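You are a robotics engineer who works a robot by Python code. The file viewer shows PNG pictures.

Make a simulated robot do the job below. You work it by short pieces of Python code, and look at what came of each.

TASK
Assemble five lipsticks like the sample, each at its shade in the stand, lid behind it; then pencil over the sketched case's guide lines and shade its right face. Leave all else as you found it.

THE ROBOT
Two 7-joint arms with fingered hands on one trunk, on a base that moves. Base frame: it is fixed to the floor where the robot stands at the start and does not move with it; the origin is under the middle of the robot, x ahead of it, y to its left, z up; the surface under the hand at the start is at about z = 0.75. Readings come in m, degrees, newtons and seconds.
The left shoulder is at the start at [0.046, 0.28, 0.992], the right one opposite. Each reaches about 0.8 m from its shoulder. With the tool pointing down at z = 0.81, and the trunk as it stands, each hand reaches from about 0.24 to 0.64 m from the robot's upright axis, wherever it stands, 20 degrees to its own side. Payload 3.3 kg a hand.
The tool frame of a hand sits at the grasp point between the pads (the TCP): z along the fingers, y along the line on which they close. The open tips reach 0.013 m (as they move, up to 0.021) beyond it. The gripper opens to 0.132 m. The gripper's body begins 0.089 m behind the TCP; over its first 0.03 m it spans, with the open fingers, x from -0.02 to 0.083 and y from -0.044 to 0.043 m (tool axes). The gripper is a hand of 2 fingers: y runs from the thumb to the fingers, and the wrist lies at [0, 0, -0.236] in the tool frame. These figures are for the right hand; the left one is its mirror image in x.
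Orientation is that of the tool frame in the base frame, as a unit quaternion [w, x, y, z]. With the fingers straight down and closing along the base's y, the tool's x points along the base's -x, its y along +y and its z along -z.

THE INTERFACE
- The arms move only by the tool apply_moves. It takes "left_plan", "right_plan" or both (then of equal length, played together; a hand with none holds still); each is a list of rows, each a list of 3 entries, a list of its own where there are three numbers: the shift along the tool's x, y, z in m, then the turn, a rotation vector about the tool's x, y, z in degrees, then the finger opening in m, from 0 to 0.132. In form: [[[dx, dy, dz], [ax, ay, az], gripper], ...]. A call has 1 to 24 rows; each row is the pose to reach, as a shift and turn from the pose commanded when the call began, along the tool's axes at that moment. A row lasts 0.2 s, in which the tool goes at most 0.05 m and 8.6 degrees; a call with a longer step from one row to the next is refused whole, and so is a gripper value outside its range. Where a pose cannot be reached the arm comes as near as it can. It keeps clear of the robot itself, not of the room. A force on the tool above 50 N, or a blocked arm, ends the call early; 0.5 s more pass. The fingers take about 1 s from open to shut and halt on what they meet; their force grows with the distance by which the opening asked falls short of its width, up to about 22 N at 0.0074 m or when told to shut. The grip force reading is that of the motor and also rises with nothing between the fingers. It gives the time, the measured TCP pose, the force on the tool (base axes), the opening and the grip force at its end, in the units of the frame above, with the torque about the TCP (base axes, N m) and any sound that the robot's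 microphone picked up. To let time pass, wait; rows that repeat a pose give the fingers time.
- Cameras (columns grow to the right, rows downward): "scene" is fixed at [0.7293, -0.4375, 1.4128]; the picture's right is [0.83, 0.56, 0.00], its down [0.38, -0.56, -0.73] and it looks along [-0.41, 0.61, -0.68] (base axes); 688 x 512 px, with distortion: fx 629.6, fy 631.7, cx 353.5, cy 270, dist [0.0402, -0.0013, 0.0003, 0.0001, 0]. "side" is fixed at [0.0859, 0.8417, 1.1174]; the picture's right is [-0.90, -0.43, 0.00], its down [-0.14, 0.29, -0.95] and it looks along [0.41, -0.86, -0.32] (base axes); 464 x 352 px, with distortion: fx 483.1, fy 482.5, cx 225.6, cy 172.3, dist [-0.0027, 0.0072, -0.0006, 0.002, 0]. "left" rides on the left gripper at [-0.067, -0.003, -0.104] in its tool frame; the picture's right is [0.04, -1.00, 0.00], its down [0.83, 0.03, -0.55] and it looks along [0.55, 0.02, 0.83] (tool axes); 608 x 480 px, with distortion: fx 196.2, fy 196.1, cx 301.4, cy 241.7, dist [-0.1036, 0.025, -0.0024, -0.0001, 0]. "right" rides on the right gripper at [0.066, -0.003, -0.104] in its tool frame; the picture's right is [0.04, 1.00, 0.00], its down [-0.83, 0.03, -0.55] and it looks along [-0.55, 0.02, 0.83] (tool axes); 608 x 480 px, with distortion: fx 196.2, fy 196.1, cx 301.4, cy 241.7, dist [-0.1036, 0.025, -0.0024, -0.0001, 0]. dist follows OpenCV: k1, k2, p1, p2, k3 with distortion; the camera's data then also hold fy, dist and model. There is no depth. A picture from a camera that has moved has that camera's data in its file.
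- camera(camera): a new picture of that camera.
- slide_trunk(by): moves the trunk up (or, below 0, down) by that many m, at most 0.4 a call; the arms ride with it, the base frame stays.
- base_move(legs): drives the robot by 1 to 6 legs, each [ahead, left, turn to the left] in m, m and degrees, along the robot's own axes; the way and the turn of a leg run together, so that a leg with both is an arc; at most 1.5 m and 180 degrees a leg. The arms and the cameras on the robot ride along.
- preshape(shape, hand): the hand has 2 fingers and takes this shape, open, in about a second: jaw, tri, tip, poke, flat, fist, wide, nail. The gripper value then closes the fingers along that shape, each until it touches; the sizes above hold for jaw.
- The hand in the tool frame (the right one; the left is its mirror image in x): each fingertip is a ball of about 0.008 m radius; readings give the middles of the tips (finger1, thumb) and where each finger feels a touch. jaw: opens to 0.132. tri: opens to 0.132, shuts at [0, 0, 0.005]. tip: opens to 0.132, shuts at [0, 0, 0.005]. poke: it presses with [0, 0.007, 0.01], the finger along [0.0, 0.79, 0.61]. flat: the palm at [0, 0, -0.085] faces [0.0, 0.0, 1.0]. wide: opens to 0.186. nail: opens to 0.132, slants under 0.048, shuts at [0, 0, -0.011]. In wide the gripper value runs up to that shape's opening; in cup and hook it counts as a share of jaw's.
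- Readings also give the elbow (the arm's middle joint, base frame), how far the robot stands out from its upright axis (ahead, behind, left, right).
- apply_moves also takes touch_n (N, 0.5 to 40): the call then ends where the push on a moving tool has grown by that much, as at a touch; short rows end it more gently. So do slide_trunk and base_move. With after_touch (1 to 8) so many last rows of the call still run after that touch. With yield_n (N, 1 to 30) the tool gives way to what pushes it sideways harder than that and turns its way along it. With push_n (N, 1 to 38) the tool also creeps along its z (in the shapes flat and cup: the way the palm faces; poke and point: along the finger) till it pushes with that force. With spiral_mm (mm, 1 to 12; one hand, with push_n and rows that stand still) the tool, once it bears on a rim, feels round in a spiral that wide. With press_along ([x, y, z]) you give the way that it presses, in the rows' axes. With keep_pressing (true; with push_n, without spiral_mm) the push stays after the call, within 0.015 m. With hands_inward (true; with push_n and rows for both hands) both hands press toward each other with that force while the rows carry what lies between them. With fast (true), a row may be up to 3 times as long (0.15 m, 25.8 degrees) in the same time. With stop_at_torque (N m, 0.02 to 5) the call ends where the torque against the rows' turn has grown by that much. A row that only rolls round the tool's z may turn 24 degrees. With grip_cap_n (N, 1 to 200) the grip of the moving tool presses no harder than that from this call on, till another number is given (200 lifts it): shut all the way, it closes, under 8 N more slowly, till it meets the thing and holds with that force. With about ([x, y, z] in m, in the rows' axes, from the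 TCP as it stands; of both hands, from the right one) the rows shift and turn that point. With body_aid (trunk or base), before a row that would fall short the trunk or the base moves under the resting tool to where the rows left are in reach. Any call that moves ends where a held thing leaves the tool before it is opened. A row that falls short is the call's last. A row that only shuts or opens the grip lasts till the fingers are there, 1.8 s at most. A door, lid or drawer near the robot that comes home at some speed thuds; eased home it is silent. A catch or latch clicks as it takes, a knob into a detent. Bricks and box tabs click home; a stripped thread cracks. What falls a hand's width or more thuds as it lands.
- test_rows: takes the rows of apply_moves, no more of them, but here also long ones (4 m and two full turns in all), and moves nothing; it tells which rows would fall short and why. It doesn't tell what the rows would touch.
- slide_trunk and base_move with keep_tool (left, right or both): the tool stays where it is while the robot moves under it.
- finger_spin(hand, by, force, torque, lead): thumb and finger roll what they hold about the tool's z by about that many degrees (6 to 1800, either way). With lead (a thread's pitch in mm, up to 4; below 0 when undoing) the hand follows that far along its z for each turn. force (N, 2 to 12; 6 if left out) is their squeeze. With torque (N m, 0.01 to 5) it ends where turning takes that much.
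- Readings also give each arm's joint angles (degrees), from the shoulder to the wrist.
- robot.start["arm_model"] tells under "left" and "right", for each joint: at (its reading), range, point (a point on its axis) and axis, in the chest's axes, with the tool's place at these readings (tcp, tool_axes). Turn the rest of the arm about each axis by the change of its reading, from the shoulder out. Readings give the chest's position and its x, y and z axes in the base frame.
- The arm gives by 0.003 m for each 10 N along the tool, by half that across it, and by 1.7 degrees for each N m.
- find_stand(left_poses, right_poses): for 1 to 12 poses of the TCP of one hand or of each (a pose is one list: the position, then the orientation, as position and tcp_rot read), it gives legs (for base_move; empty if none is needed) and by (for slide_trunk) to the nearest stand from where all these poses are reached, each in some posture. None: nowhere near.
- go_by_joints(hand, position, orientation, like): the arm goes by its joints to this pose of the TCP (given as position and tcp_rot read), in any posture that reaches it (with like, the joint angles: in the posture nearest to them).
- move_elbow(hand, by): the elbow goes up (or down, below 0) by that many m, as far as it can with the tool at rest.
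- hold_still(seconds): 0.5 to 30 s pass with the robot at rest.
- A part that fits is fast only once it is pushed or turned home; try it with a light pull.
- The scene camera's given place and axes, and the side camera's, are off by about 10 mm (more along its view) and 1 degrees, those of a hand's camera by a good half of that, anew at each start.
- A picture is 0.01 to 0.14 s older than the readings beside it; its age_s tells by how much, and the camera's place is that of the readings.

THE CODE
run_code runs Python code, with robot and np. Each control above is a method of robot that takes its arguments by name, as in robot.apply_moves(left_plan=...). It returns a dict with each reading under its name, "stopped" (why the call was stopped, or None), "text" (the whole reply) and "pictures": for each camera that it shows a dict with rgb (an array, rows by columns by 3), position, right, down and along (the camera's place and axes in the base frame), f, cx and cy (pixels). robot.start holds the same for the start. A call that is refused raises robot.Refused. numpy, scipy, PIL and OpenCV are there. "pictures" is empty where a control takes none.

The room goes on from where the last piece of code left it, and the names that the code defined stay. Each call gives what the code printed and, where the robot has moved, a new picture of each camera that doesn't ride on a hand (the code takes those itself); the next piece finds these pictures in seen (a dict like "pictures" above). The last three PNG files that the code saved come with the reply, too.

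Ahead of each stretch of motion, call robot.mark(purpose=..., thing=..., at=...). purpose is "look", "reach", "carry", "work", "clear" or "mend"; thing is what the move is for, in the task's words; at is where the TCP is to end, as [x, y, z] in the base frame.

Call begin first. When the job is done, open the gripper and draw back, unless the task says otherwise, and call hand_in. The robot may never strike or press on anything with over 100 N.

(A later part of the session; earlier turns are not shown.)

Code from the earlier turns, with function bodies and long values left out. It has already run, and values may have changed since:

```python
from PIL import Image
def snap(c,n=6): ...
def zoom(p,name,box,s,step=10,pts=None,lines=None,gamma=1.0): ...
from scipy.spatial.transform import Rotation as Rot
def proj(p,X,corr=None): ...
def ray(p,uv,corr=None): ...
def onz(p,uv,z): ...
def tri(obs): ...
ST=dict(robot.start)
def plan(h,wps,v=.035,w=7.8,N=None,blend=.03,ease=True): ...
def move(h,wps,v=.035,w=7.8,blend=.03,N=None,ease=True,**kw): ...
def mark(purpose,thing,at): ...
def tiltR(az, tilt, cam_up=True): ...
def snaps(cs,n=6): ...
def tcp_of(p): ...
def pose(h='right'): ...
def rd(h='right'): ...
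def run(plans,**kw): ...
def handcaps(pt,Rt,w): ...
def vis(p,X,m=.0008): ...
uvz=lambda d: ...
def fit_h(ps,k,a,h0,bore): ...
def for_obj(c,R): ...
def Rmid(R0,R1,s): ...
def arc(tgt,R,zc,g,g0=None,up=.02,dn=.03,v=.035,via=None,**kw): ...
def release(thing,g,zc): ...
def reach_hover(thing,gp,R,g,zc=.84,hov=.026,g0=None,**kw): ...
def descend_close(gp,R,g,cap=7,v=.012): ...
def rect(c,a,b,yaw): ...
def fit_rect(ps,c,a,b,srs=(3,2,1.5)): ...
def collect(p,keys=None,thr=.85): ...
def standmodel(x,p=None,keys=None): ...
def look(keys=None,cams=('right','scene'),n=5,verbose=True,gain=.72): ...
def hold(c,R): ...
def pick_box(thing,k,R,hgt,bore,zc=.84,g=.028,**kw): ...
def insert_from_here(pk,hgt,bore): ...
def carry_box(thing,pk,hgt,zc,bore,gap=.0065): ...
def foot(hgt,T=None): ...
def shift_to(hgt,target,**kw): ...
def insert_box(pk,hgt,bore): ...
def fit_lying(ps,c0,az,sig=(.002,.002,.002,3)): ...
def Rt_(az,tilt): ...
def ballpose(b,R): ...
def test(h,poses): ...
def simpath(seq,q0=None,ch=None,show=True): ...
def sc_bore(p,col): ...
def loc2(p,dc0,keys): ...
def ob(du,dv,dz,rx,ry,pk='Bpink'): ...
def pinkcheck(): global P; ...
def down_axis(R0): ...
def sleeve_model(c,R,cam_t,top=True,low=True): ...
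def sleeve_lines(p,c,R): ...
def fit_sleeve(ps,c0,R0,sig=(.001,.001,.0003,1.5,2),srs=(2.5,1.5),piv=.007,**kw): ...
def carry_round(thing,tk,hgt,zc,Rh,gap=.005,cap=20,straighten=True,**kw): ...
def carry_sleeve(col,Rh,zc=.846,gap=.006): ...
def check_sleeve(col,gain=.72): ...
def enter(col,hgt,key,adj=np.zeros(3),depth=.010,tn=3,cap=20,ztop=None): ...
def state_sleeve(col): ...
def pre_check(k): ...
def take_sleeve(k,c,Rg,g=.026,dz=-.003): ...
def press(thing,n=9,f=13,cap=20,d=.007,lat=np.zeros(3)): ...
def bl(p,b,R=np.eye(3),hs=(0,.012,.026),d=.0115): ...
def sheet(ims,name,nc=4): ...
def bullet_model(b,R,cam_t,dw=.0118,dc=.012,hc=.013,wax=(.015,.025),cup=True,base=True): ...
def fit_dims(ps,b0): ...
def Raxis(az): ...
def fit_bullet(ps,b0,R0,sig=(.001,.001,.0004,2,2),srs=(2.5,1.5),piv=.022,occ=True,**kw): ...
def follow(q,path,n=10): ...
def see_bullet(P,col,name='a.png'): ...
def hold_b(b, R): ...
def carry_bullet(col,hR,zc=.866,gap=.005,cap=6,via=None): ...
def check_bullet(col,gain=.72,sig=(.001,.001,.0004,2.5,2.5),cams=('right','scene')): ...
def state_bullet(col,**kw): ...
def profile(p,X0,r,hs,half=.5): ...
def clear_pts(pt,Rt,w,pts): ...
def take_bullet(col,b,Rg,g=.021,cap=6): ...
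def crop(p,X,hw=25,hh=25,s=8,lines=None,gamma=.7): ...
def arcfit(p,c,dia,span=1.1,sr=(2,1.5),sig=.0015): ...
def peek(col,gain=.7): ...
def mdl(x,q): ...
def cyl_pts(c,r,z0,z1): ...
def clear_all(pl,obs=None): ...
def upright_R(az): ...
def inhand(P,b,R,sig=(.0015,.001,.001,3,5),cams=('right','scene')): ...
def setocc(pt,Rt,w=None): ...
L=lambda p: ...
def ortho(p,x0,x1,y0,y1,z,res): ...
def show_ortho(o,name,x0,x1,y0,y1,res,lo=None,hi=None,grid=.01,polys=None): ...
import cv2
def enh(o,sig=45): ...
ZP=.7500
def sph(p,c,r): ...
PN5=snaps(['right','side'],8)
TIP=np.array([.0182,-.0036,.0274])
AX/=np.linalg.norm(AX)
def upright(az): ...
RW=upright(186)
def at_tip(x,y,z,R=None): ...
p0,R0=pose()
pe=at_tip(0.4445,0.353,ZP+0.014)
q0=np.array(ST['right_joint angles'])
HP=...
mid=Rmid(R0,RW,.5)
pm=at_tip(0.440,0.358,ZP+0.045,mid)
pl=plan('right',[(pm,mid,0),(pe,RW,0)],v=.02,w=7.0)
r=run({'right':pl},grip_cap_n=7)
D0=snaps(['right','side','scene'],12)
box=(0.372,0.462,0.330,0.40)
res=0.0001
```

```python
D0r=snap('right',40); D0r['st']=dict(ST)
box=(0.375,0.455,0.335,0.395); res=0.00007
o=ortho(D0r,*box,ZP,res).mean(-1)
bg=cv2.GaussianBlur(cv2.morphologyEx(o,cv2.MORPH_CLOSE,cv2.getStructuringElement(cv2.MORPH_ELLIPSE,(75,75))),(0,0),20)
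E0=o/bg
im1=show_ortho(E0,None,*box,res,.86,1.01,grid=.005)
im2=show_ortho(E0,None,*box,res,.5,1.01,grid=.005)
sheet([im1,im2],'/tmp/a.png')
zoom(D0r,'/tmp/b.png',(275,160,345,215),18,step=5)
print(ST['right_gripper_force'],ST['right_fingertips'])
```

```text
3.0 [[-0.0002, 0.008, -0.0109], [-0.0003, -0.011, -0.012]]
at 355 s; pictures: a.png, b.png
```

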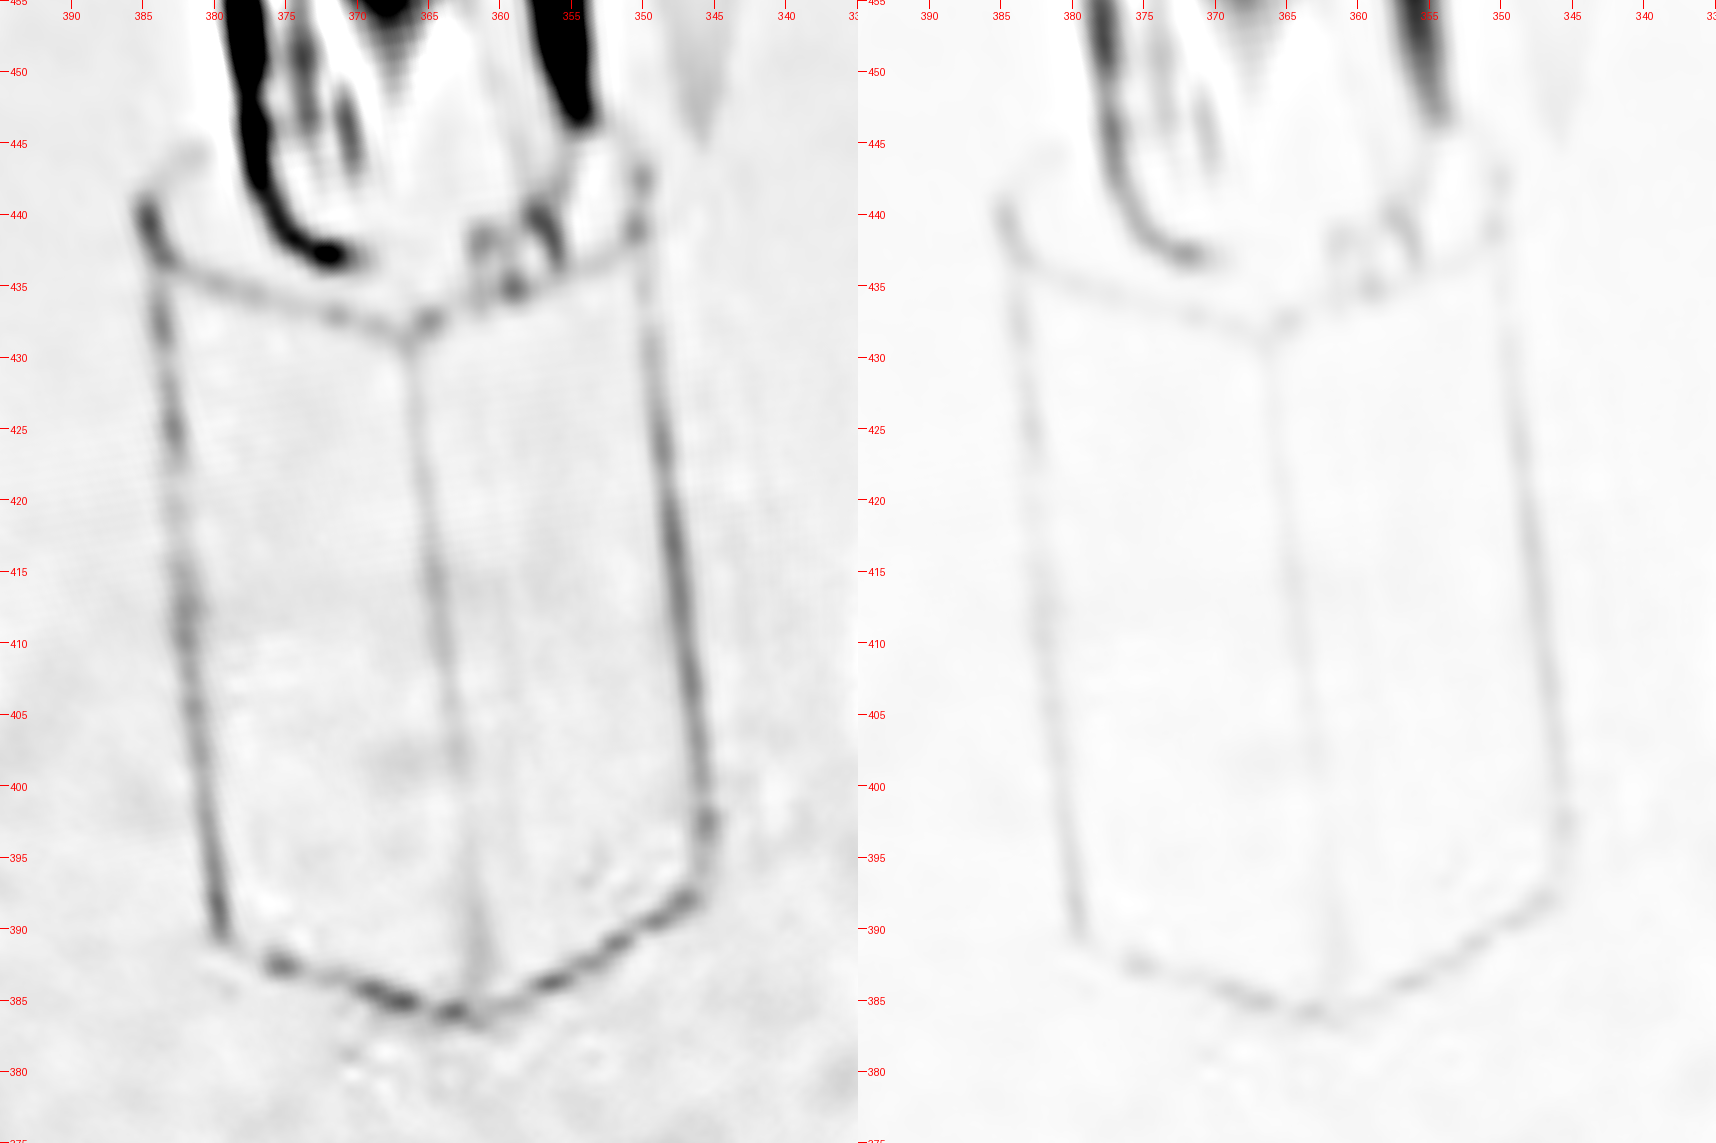

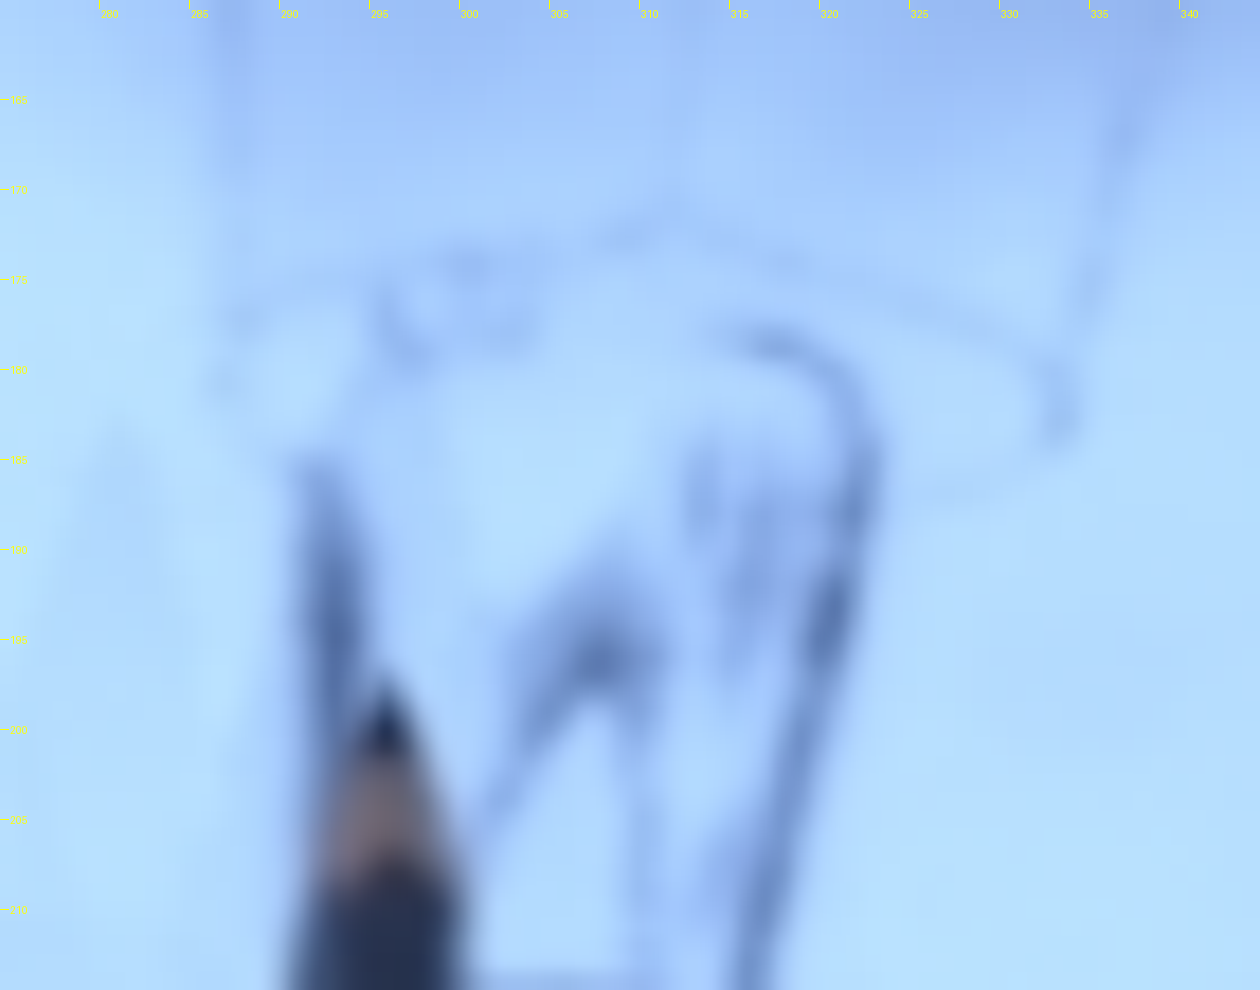

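```python
p=D0r; s=D0['side']; c=D0['scene']
pt,Rt=tcp_of(p); print(pt,rd()[0])
def pen_lines(pp,pt,Rt,tip=None,ax=None):
    tip=TIP if tip is None else tip; ax=AX if ax is None else ax
    return [proj(pp,np.array([pt+Rt@tip,pt+Rt@(tip-ax*.096)]))]
mid_=pt+Rt@(TIP-AX*.045)
sheet([crop(s,mid_,22,50,10,lines=pen_lines(s,pt,Rt)),crop(s,mid_,22,50,10),crop(c,mid_,25,50,10,lines=pen_lines(c,pt,Rt))],'/tmp/a.png')
zoom(PN5['right'],'/tmp/a1.bmp',(270,185,320,355),7,step=10,gamma=.6)
zoom(D0r,'/tmp/a2.bmp',(270,185,320,355),7,step=10,gamma=.6)
sheet([Image.open('/tmp/a1.bmp'),Image.open('/tmp/a2.bmp')],'/tmp/b.png')
```

```text
[0.4471 0.3589 0.7959] [0.4468 0.3563 0.7961]
at 355 s; pictures: a.png, b.png
```

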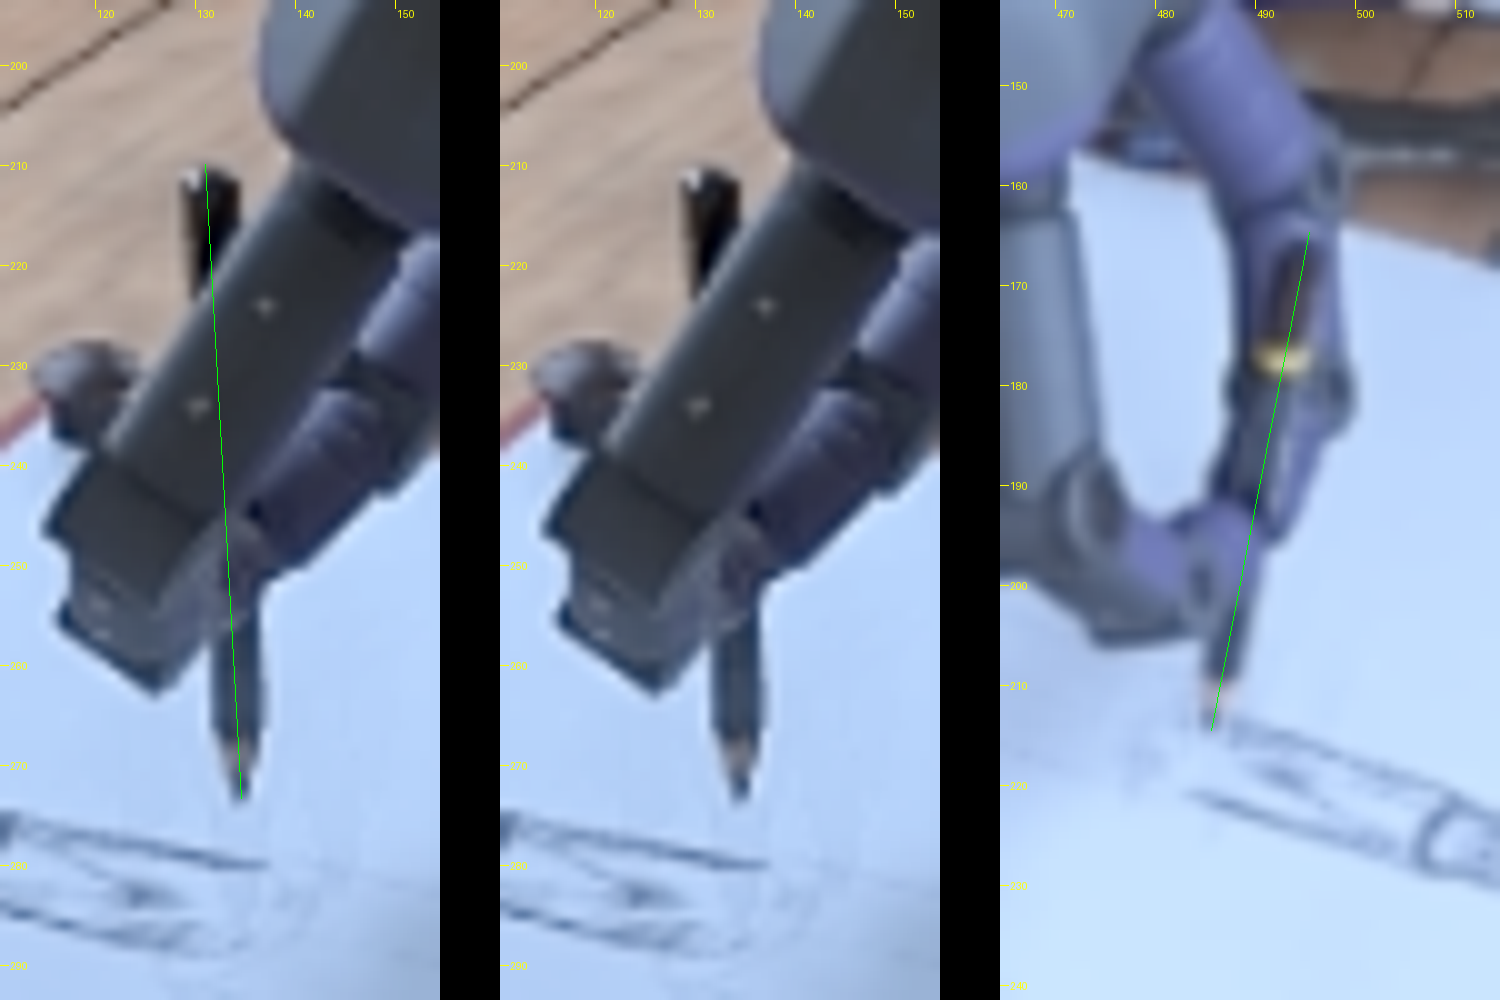

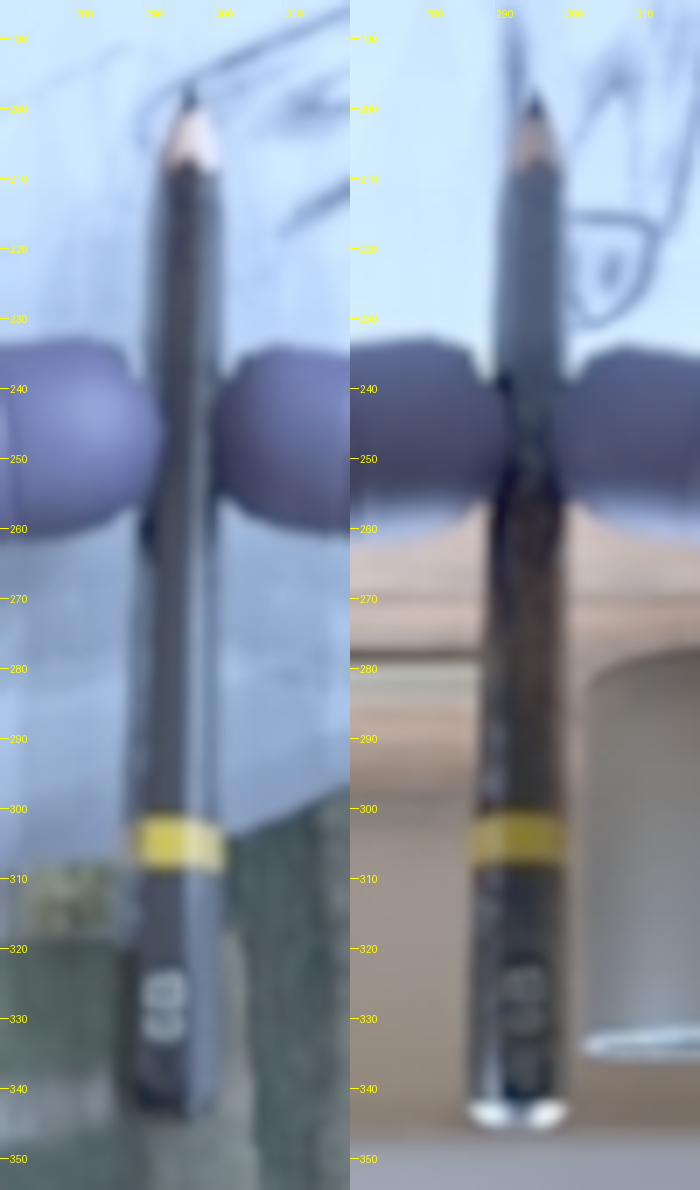

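View /tmp/b.png

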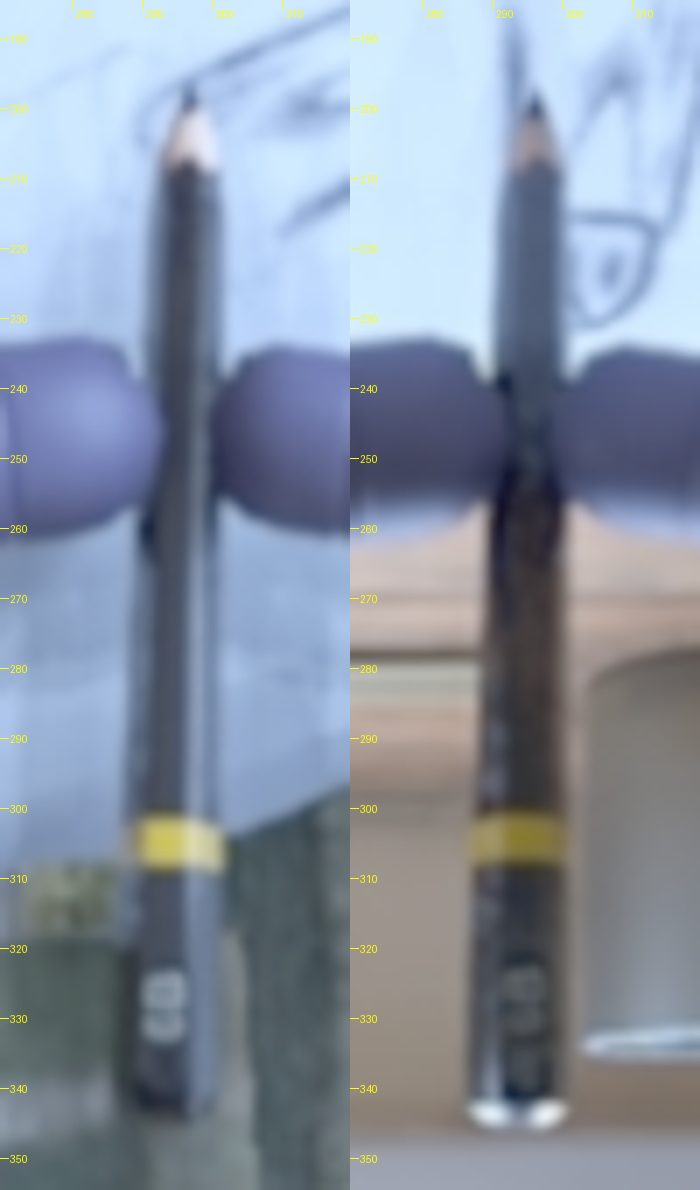

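```python
from scipy.ndimage import map_coordinates
def samp(E,box,res,xy):
    xy=np.atleast_2d(xy); return map_coordinates(E,[(box[1]-xy[:,0])/res,(box[3]-xy[:,1])/res],order=1)
def fitline(E,box,res,a,b,n=12,w=1.8,t0=.1,t1=.9):
    a=np.array(a)/1000; b=np.array(b)/1000; d=(b-a)/np.linalg.norm(b-a); nn=np.array([-d[1],d[0]]); offs=np.linspace(-w,w,73)/1000; out=[]
    for t in np.linspace(t0,t1,n):
        pr=np.mean([samp(E,box,res,a+(b-a)*t+d*k/1000+offs[:,None]*nn) for k in np.linspace(-1,1,5)],0)
        wt=np.clip(pr.max()-pr-(pr.max()-pr.min())*.4,0,None); out.append((wt*offs).sum()/wt.sum()*1000)
    return np.round(out,2)
G={'SL':(445.6,378.8),'SL1':(444.1,381.6),'TL2':(440.8,384.9),'TL':(436.8,383.8),'BL':(388.8,379.4),'BM':(383.6,361.6),'BR':(392.6,345.6),'BR2':(397.5,345.4),'TR':(438.4,350.3),'TR2':(442.8,350.0),'SR':(446.6,353.0),'TM':(431.3,366.3)}
for a,b in [('TL','BL'),('BL','BM'),('BM','BR'),('BR2','TR'),('TL','TM'),('TM','TR'),('TM','BM')]:
    print(a,b,fitline(E0,box,res,G[a],G[b]))
poly=lambda ks:[np.array(G[k])/1000 for k in ks]
show_ortho(E0,'/tmp/a.png',*box,res,.88,1.03,grid=.005,polys=[poly(['SR','TR2','TR','BR2','BR','BM','BL','TL','TL2','SL1','SL']),poly(['TL','TM','TR']),poly(['TM','BM'])])
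t_,d_=ray(p,(295.95,196.6)); d_=d_[0]; X=pt+Rt@TIP; Xr=t_+d_*((X-t_)@d_); print(X,Xr,Rt.T@(Xr-pt)*1000)
X3=tri([(p,(295.95,196.6)),(s,(134.5,273.8)),(c,(485.5,214.6))]); print(X3,Rt.T@(X3-pt)*1000)
```

```text
TL BL [-0.32 -0.23 -0.16 -0.37 -0.51 -0.39 -0.59 -0.53 -0.43 -0.3  -0.29 -0.13]
BL BM [ 0.08 -0.15 -0.16 -0.16 -0.09  0.02 -0.05 -0.17 -0.28 -0.26 -0.25  0.01]
BM BR [-0.13 -0.32 -0.17 -0.26 -0.35 -0.41 -0.35 -0.13  0.02 -0.   -0.05  0.11]
BR2 TR [0.18 0.15 0.12 0.24 0.14 0.14 0.14 0.15 0.12 0.14 0.03 0.07]
TL TM [-0.14 -0.35 -0.4  -0.38 -0.37 -0.34 -0.28 -0.11  0.01  0.03  0.04 -0.01]
TM TR [ 0.53  0.63  0.68  0.7   0.57  0.4   0.17  0.57  0.98  0.35 -0.47 -0.18]
TM BM [-0.05 -0.15  0.04  0.07  0.14  0.18  0.34  0.4   0.84  0.61  0.46  0.56]
[0.4443 0.3557 0.763 ] [0.4441 0.357  0.763 ] [18.2915 -2.2948 27.4428]
[0.444  0.3566 0.7627] [18.5864 -2.6978 27.6037]
at 355 s; pictures: a.png
```

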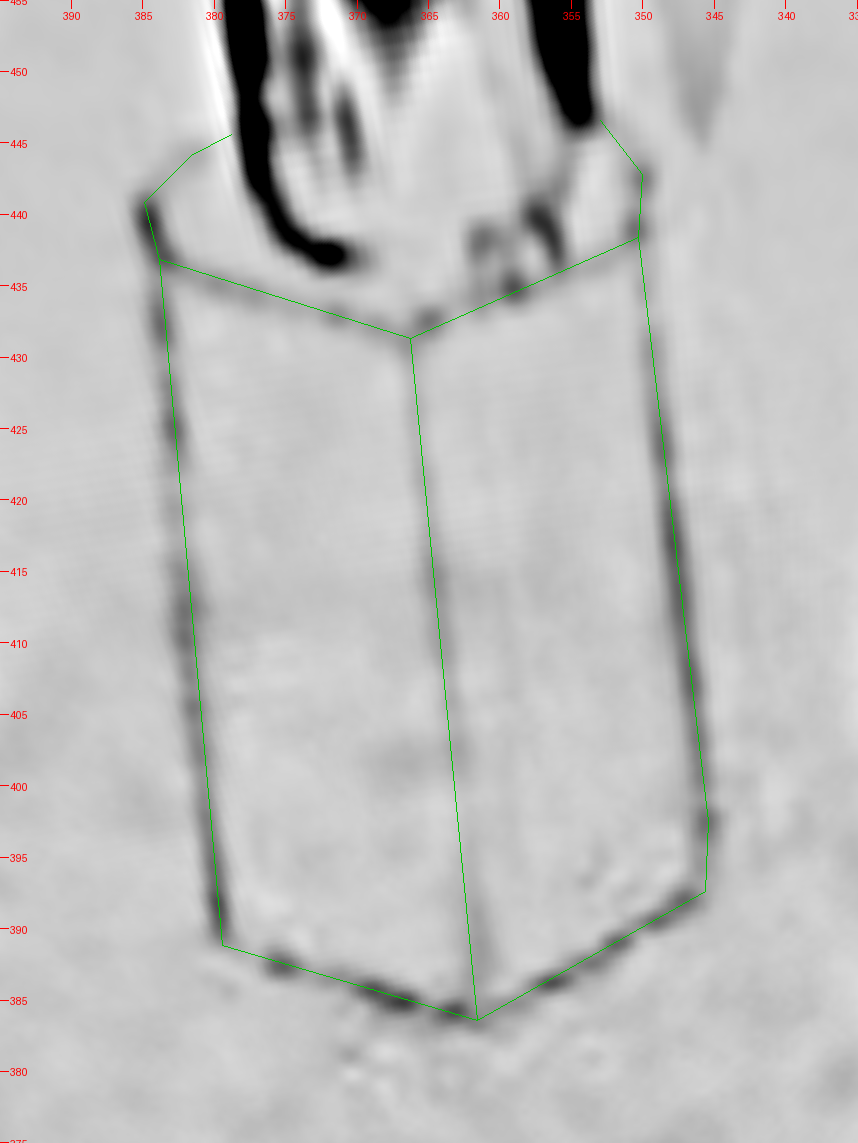

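View /tmp/a.png

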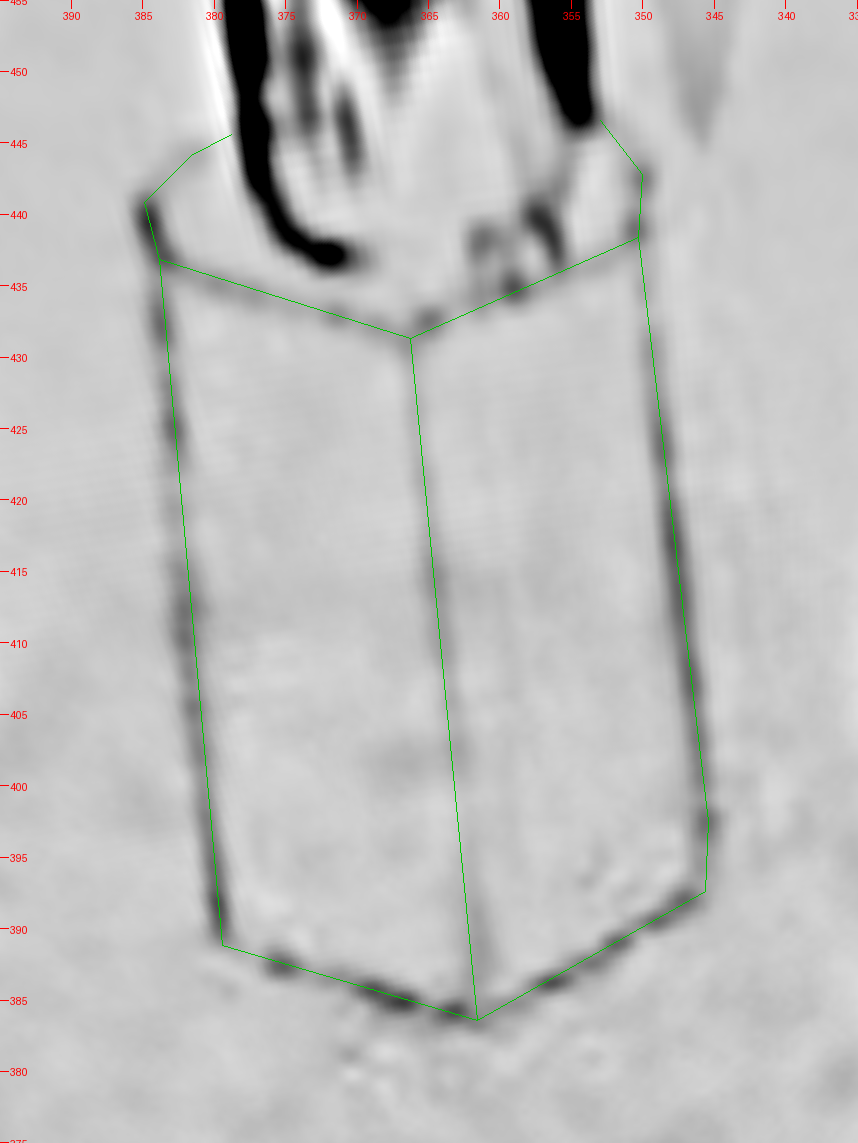

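```python
TIP=np.array([.0184,-.0023,.0275])
ZQ=0.751
# re-express the guide corners (read at z=0.750) on z=ZQ along D0's rays
G={'SL':(445.6,378.8),'SL1':(444.1,381.6),'TL2':(440.8,384.9),'TL':(436.7,384.0),'LM':(412.8,382.1),'BL':(388.7,379.6),'BM':(383.4,361.3),'BR':(392.5,345.6),'BR2':(397.5,345.5),'TR':(438.3,350.3),'TR2':(442.8,350.0),'SR':(446.6,353.0),'TM':(431.3,366.3)}
GP={k:proj(D0r,np.array([v[0]/1000,v[1]/1000,ZP]))[0] for k,v in G.items()}
def corners(z): return {k:onz(D0r,uv,z) for k,uv in GP.items()}
GW=corners(ZQ)
def tip_now(p):
    pt,Rt=tcp_of(p); return pt+Rt@TIP
tn=tip_now(D0r); print(tn,GW['SR'])
p0,R0=pose()
tgt=p0+(GW['SR']+[0,0,.0035]-tn)
mark('work','pencil over the guide lines',tgt-[0,0,.0035])
r=move('right',[(tgt,RW,0)],v=.004,grip_cap_n=12)
print(r.get('right_touch'))
D1=snaps(['right','side'],12)
print(tip_now(D1['right']),tcp_of(D1['right'])[0]-rd()[0])
zoom(D1['right'],'/tmp/a.png',(270,170,340,225),16,step=5,lines=[proj(D1['right'],np.array([GW[k] for k in ['SR','TR2','TR','BR2']])),proj(D1['right'],np.array([GW[k] for k in ['TR','TM','TL','TL2','SL1','SL']]))])
zoom(D1['right'],'/tmp/b.png',(270,170,340,225),16,step=5,gamma=2.5)
```

```text
[0.4441 0.357  0.7629] [0.4456 0.3529 0.751 ]
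[right] t=356.3 p=[0.4486 0.3527 0.7868] err=[-0.5  0.8 -1.6] er=[-0.3 -0.3 -0.1] F=[0.3, 0.2, -0.3] w=0.0023 gf=5.4 j=[72, 12, -110, 89, -67, -47, 95] stop=None
[[-0.0018, 0.003, -0.0081], [-0.0027, -0.0047, -0.009]]
[0.4447 0.3506 0.755 ] [-0.0008 -0.0002  0.0011]
at 356 s; pictures: scene, side, a.png, b.png
```

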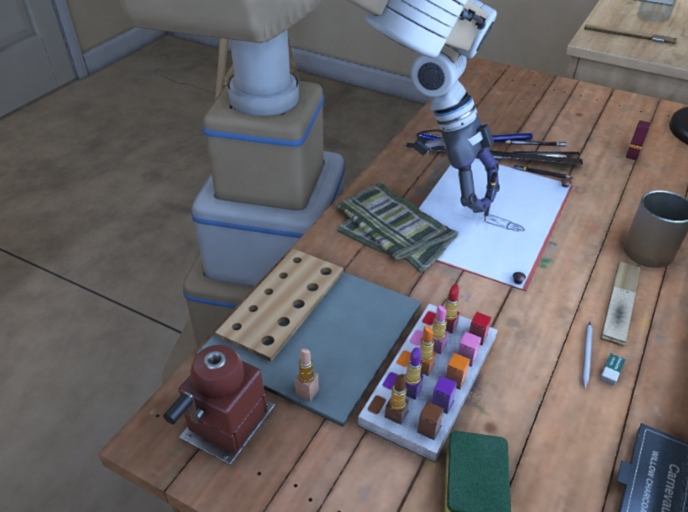

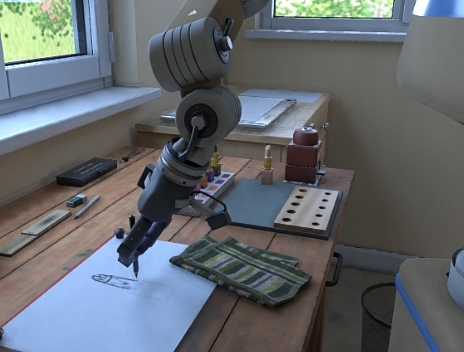

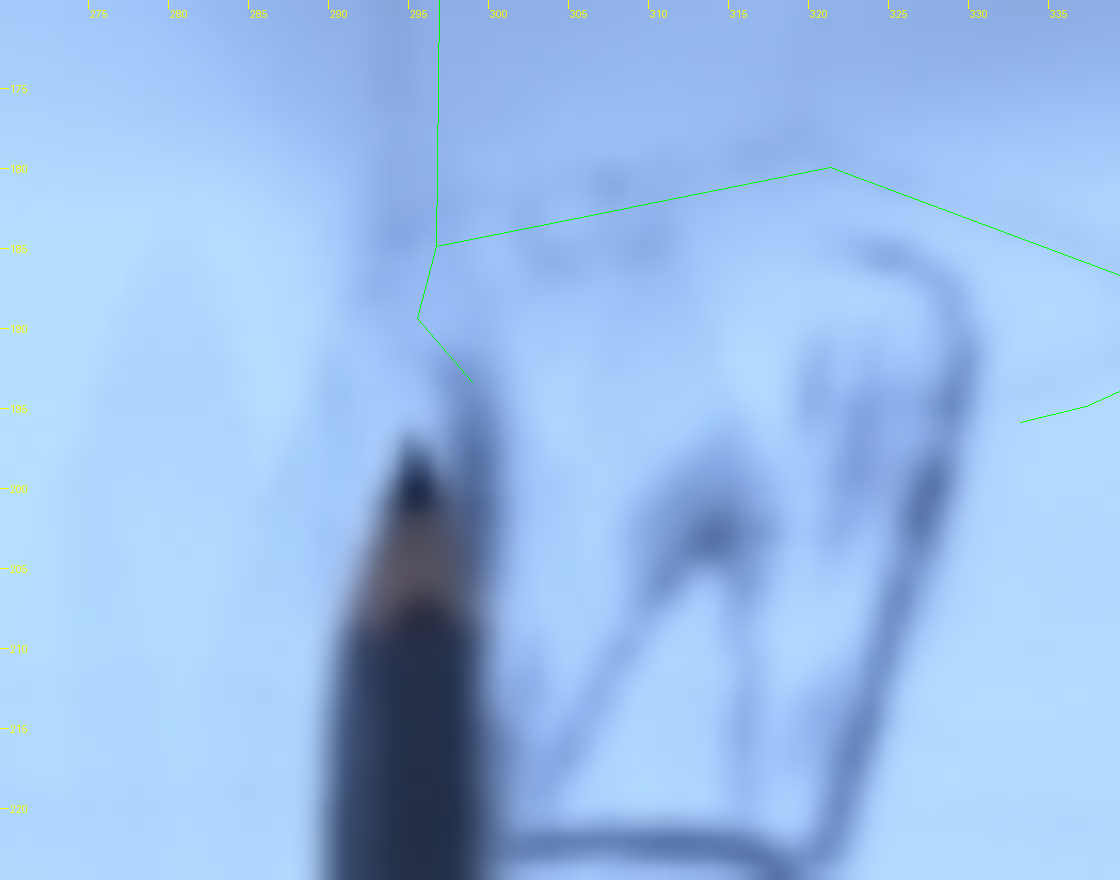

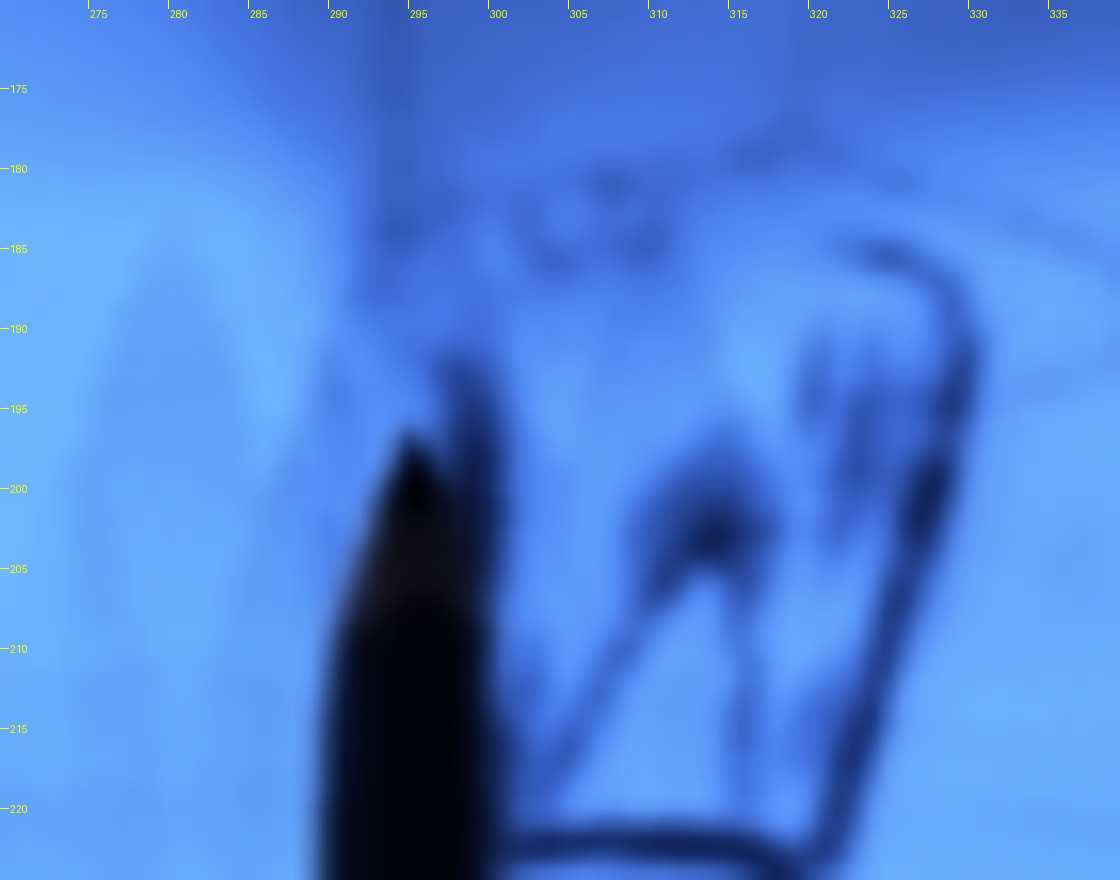

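```python
zoom(D0r,'/tmp/a1.bmp',(270,185,320,355),7,step=10,gamma=.5)
zoom(D1['right'],'/tmp/a2.bmp',(270,185,320,355),7,step=10,gamma=.5)
m1=crop(D0['side'],tip_now(D0r)+[0,0,.045],22,50,11); m2=crop(D1['side'],tip_now(D1['right'])+[0,0,.045],22,50,11)
sheet([Image.open('/tmp/a1.bmp'),Image.open('/tmp/a2.bmp'),m1,m2],'/tmp/a.png')
Image.fromarray(D1['right']['rgb']).resize((1216,960),Image.BICUBIC).save('/tmp/b.png')
```

```text
at 356 s; pictures: a.png, b.png
```

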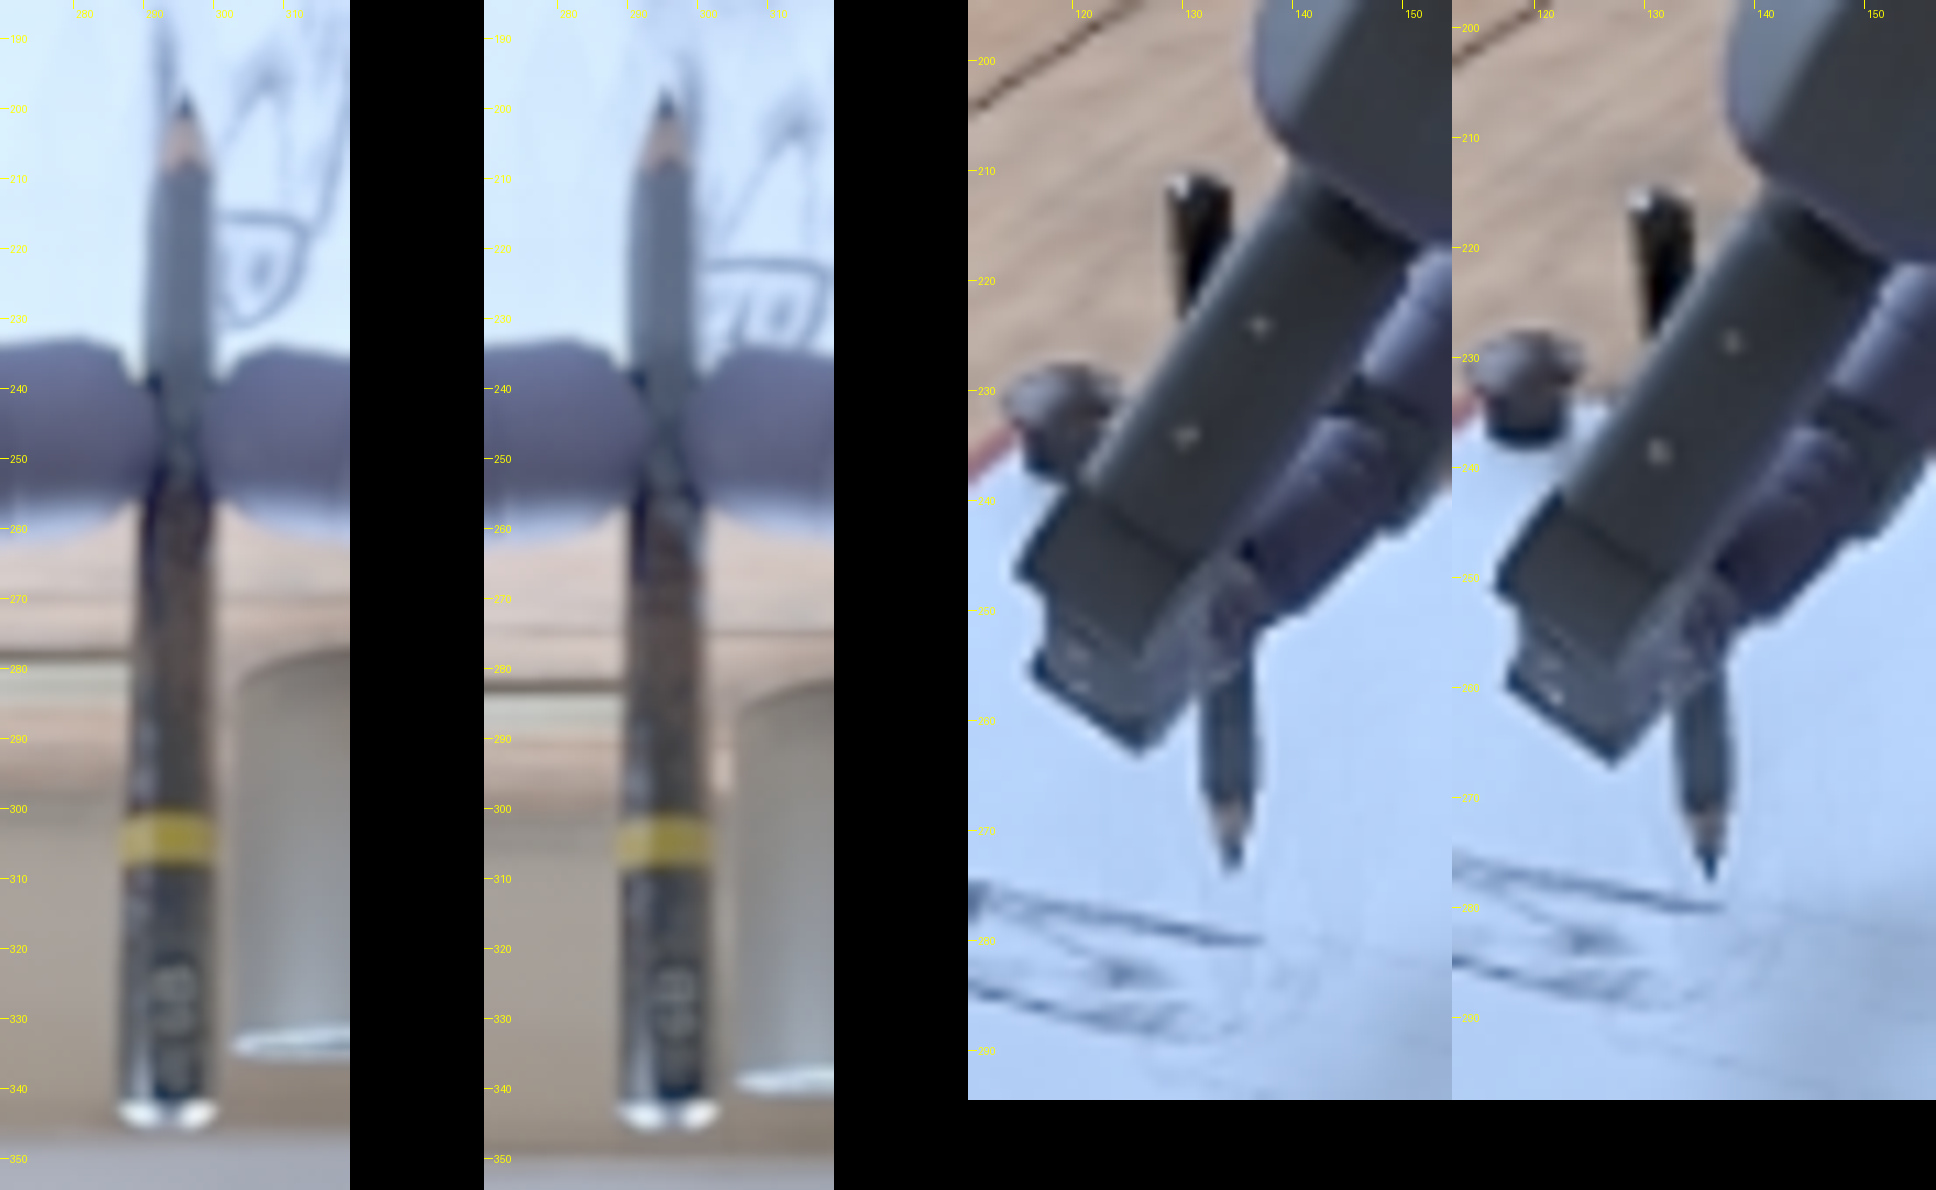

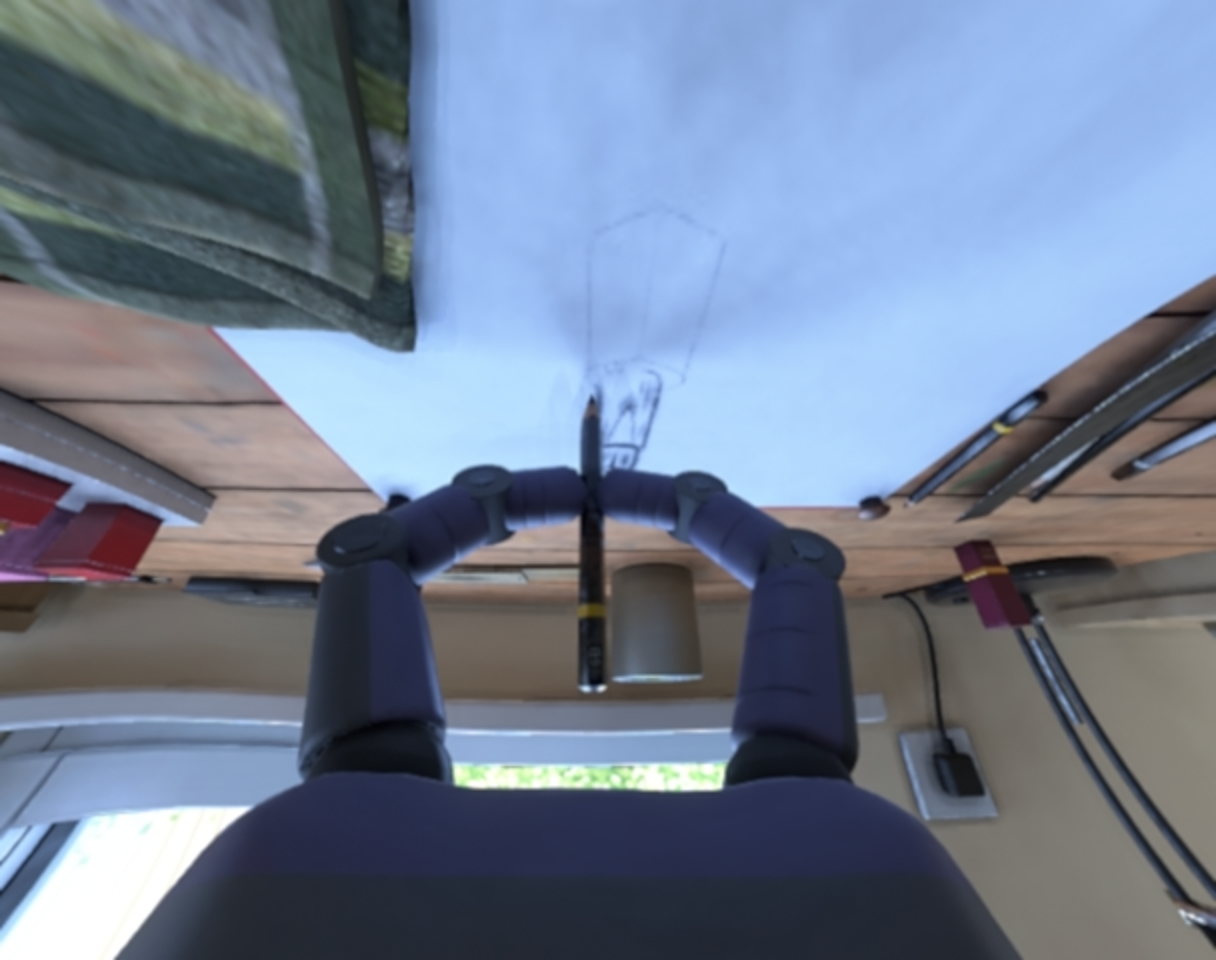

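```python
from scipy.optimize import least_squares
HM=np.ones((480,608),np.uint8)   # 0 where hand/pencil is
cv2.fillPoly(HM,[np.array([(284,190),(306,190),(306,226),(368,226),(430,262),(440,480),(145,480),(150,255),(220,226),(284,226)])],0)
RB=(0.37,0.575,0.17,0.56); RR=0.0004
def plane_img(p,z):
    o=np.log(np.clip(ortho(p,*RB,z,RR).mean(-1),8,None))
    q=dict(p); q['f32']=np.repeat(HM[...,None].astype(np.float32),3,2); m=ortho(q,*RB,z,RR)[...,0]>.98
    hp=cv2.GaussianBlur(o,(0,0),2.0)-cv2.GaussianBlur(o,(0,0),7)
    return hp,cv2.erode(m.astype(np.uint8),np.ones((25,25)))>0
REF,REFM=plane_img(D0r,ZQ)
im=show_ortho(REF*REFM,'/tmp/a.png',*RB,RR,-.1,.1,grid=.02)
show_ortho(ortho(D0r,*RB,ZQ,RR),'/tmp/b.png',*RB,RR,grid=.02)
```

```text
at 356 s; pictures: a.png, b.png
```

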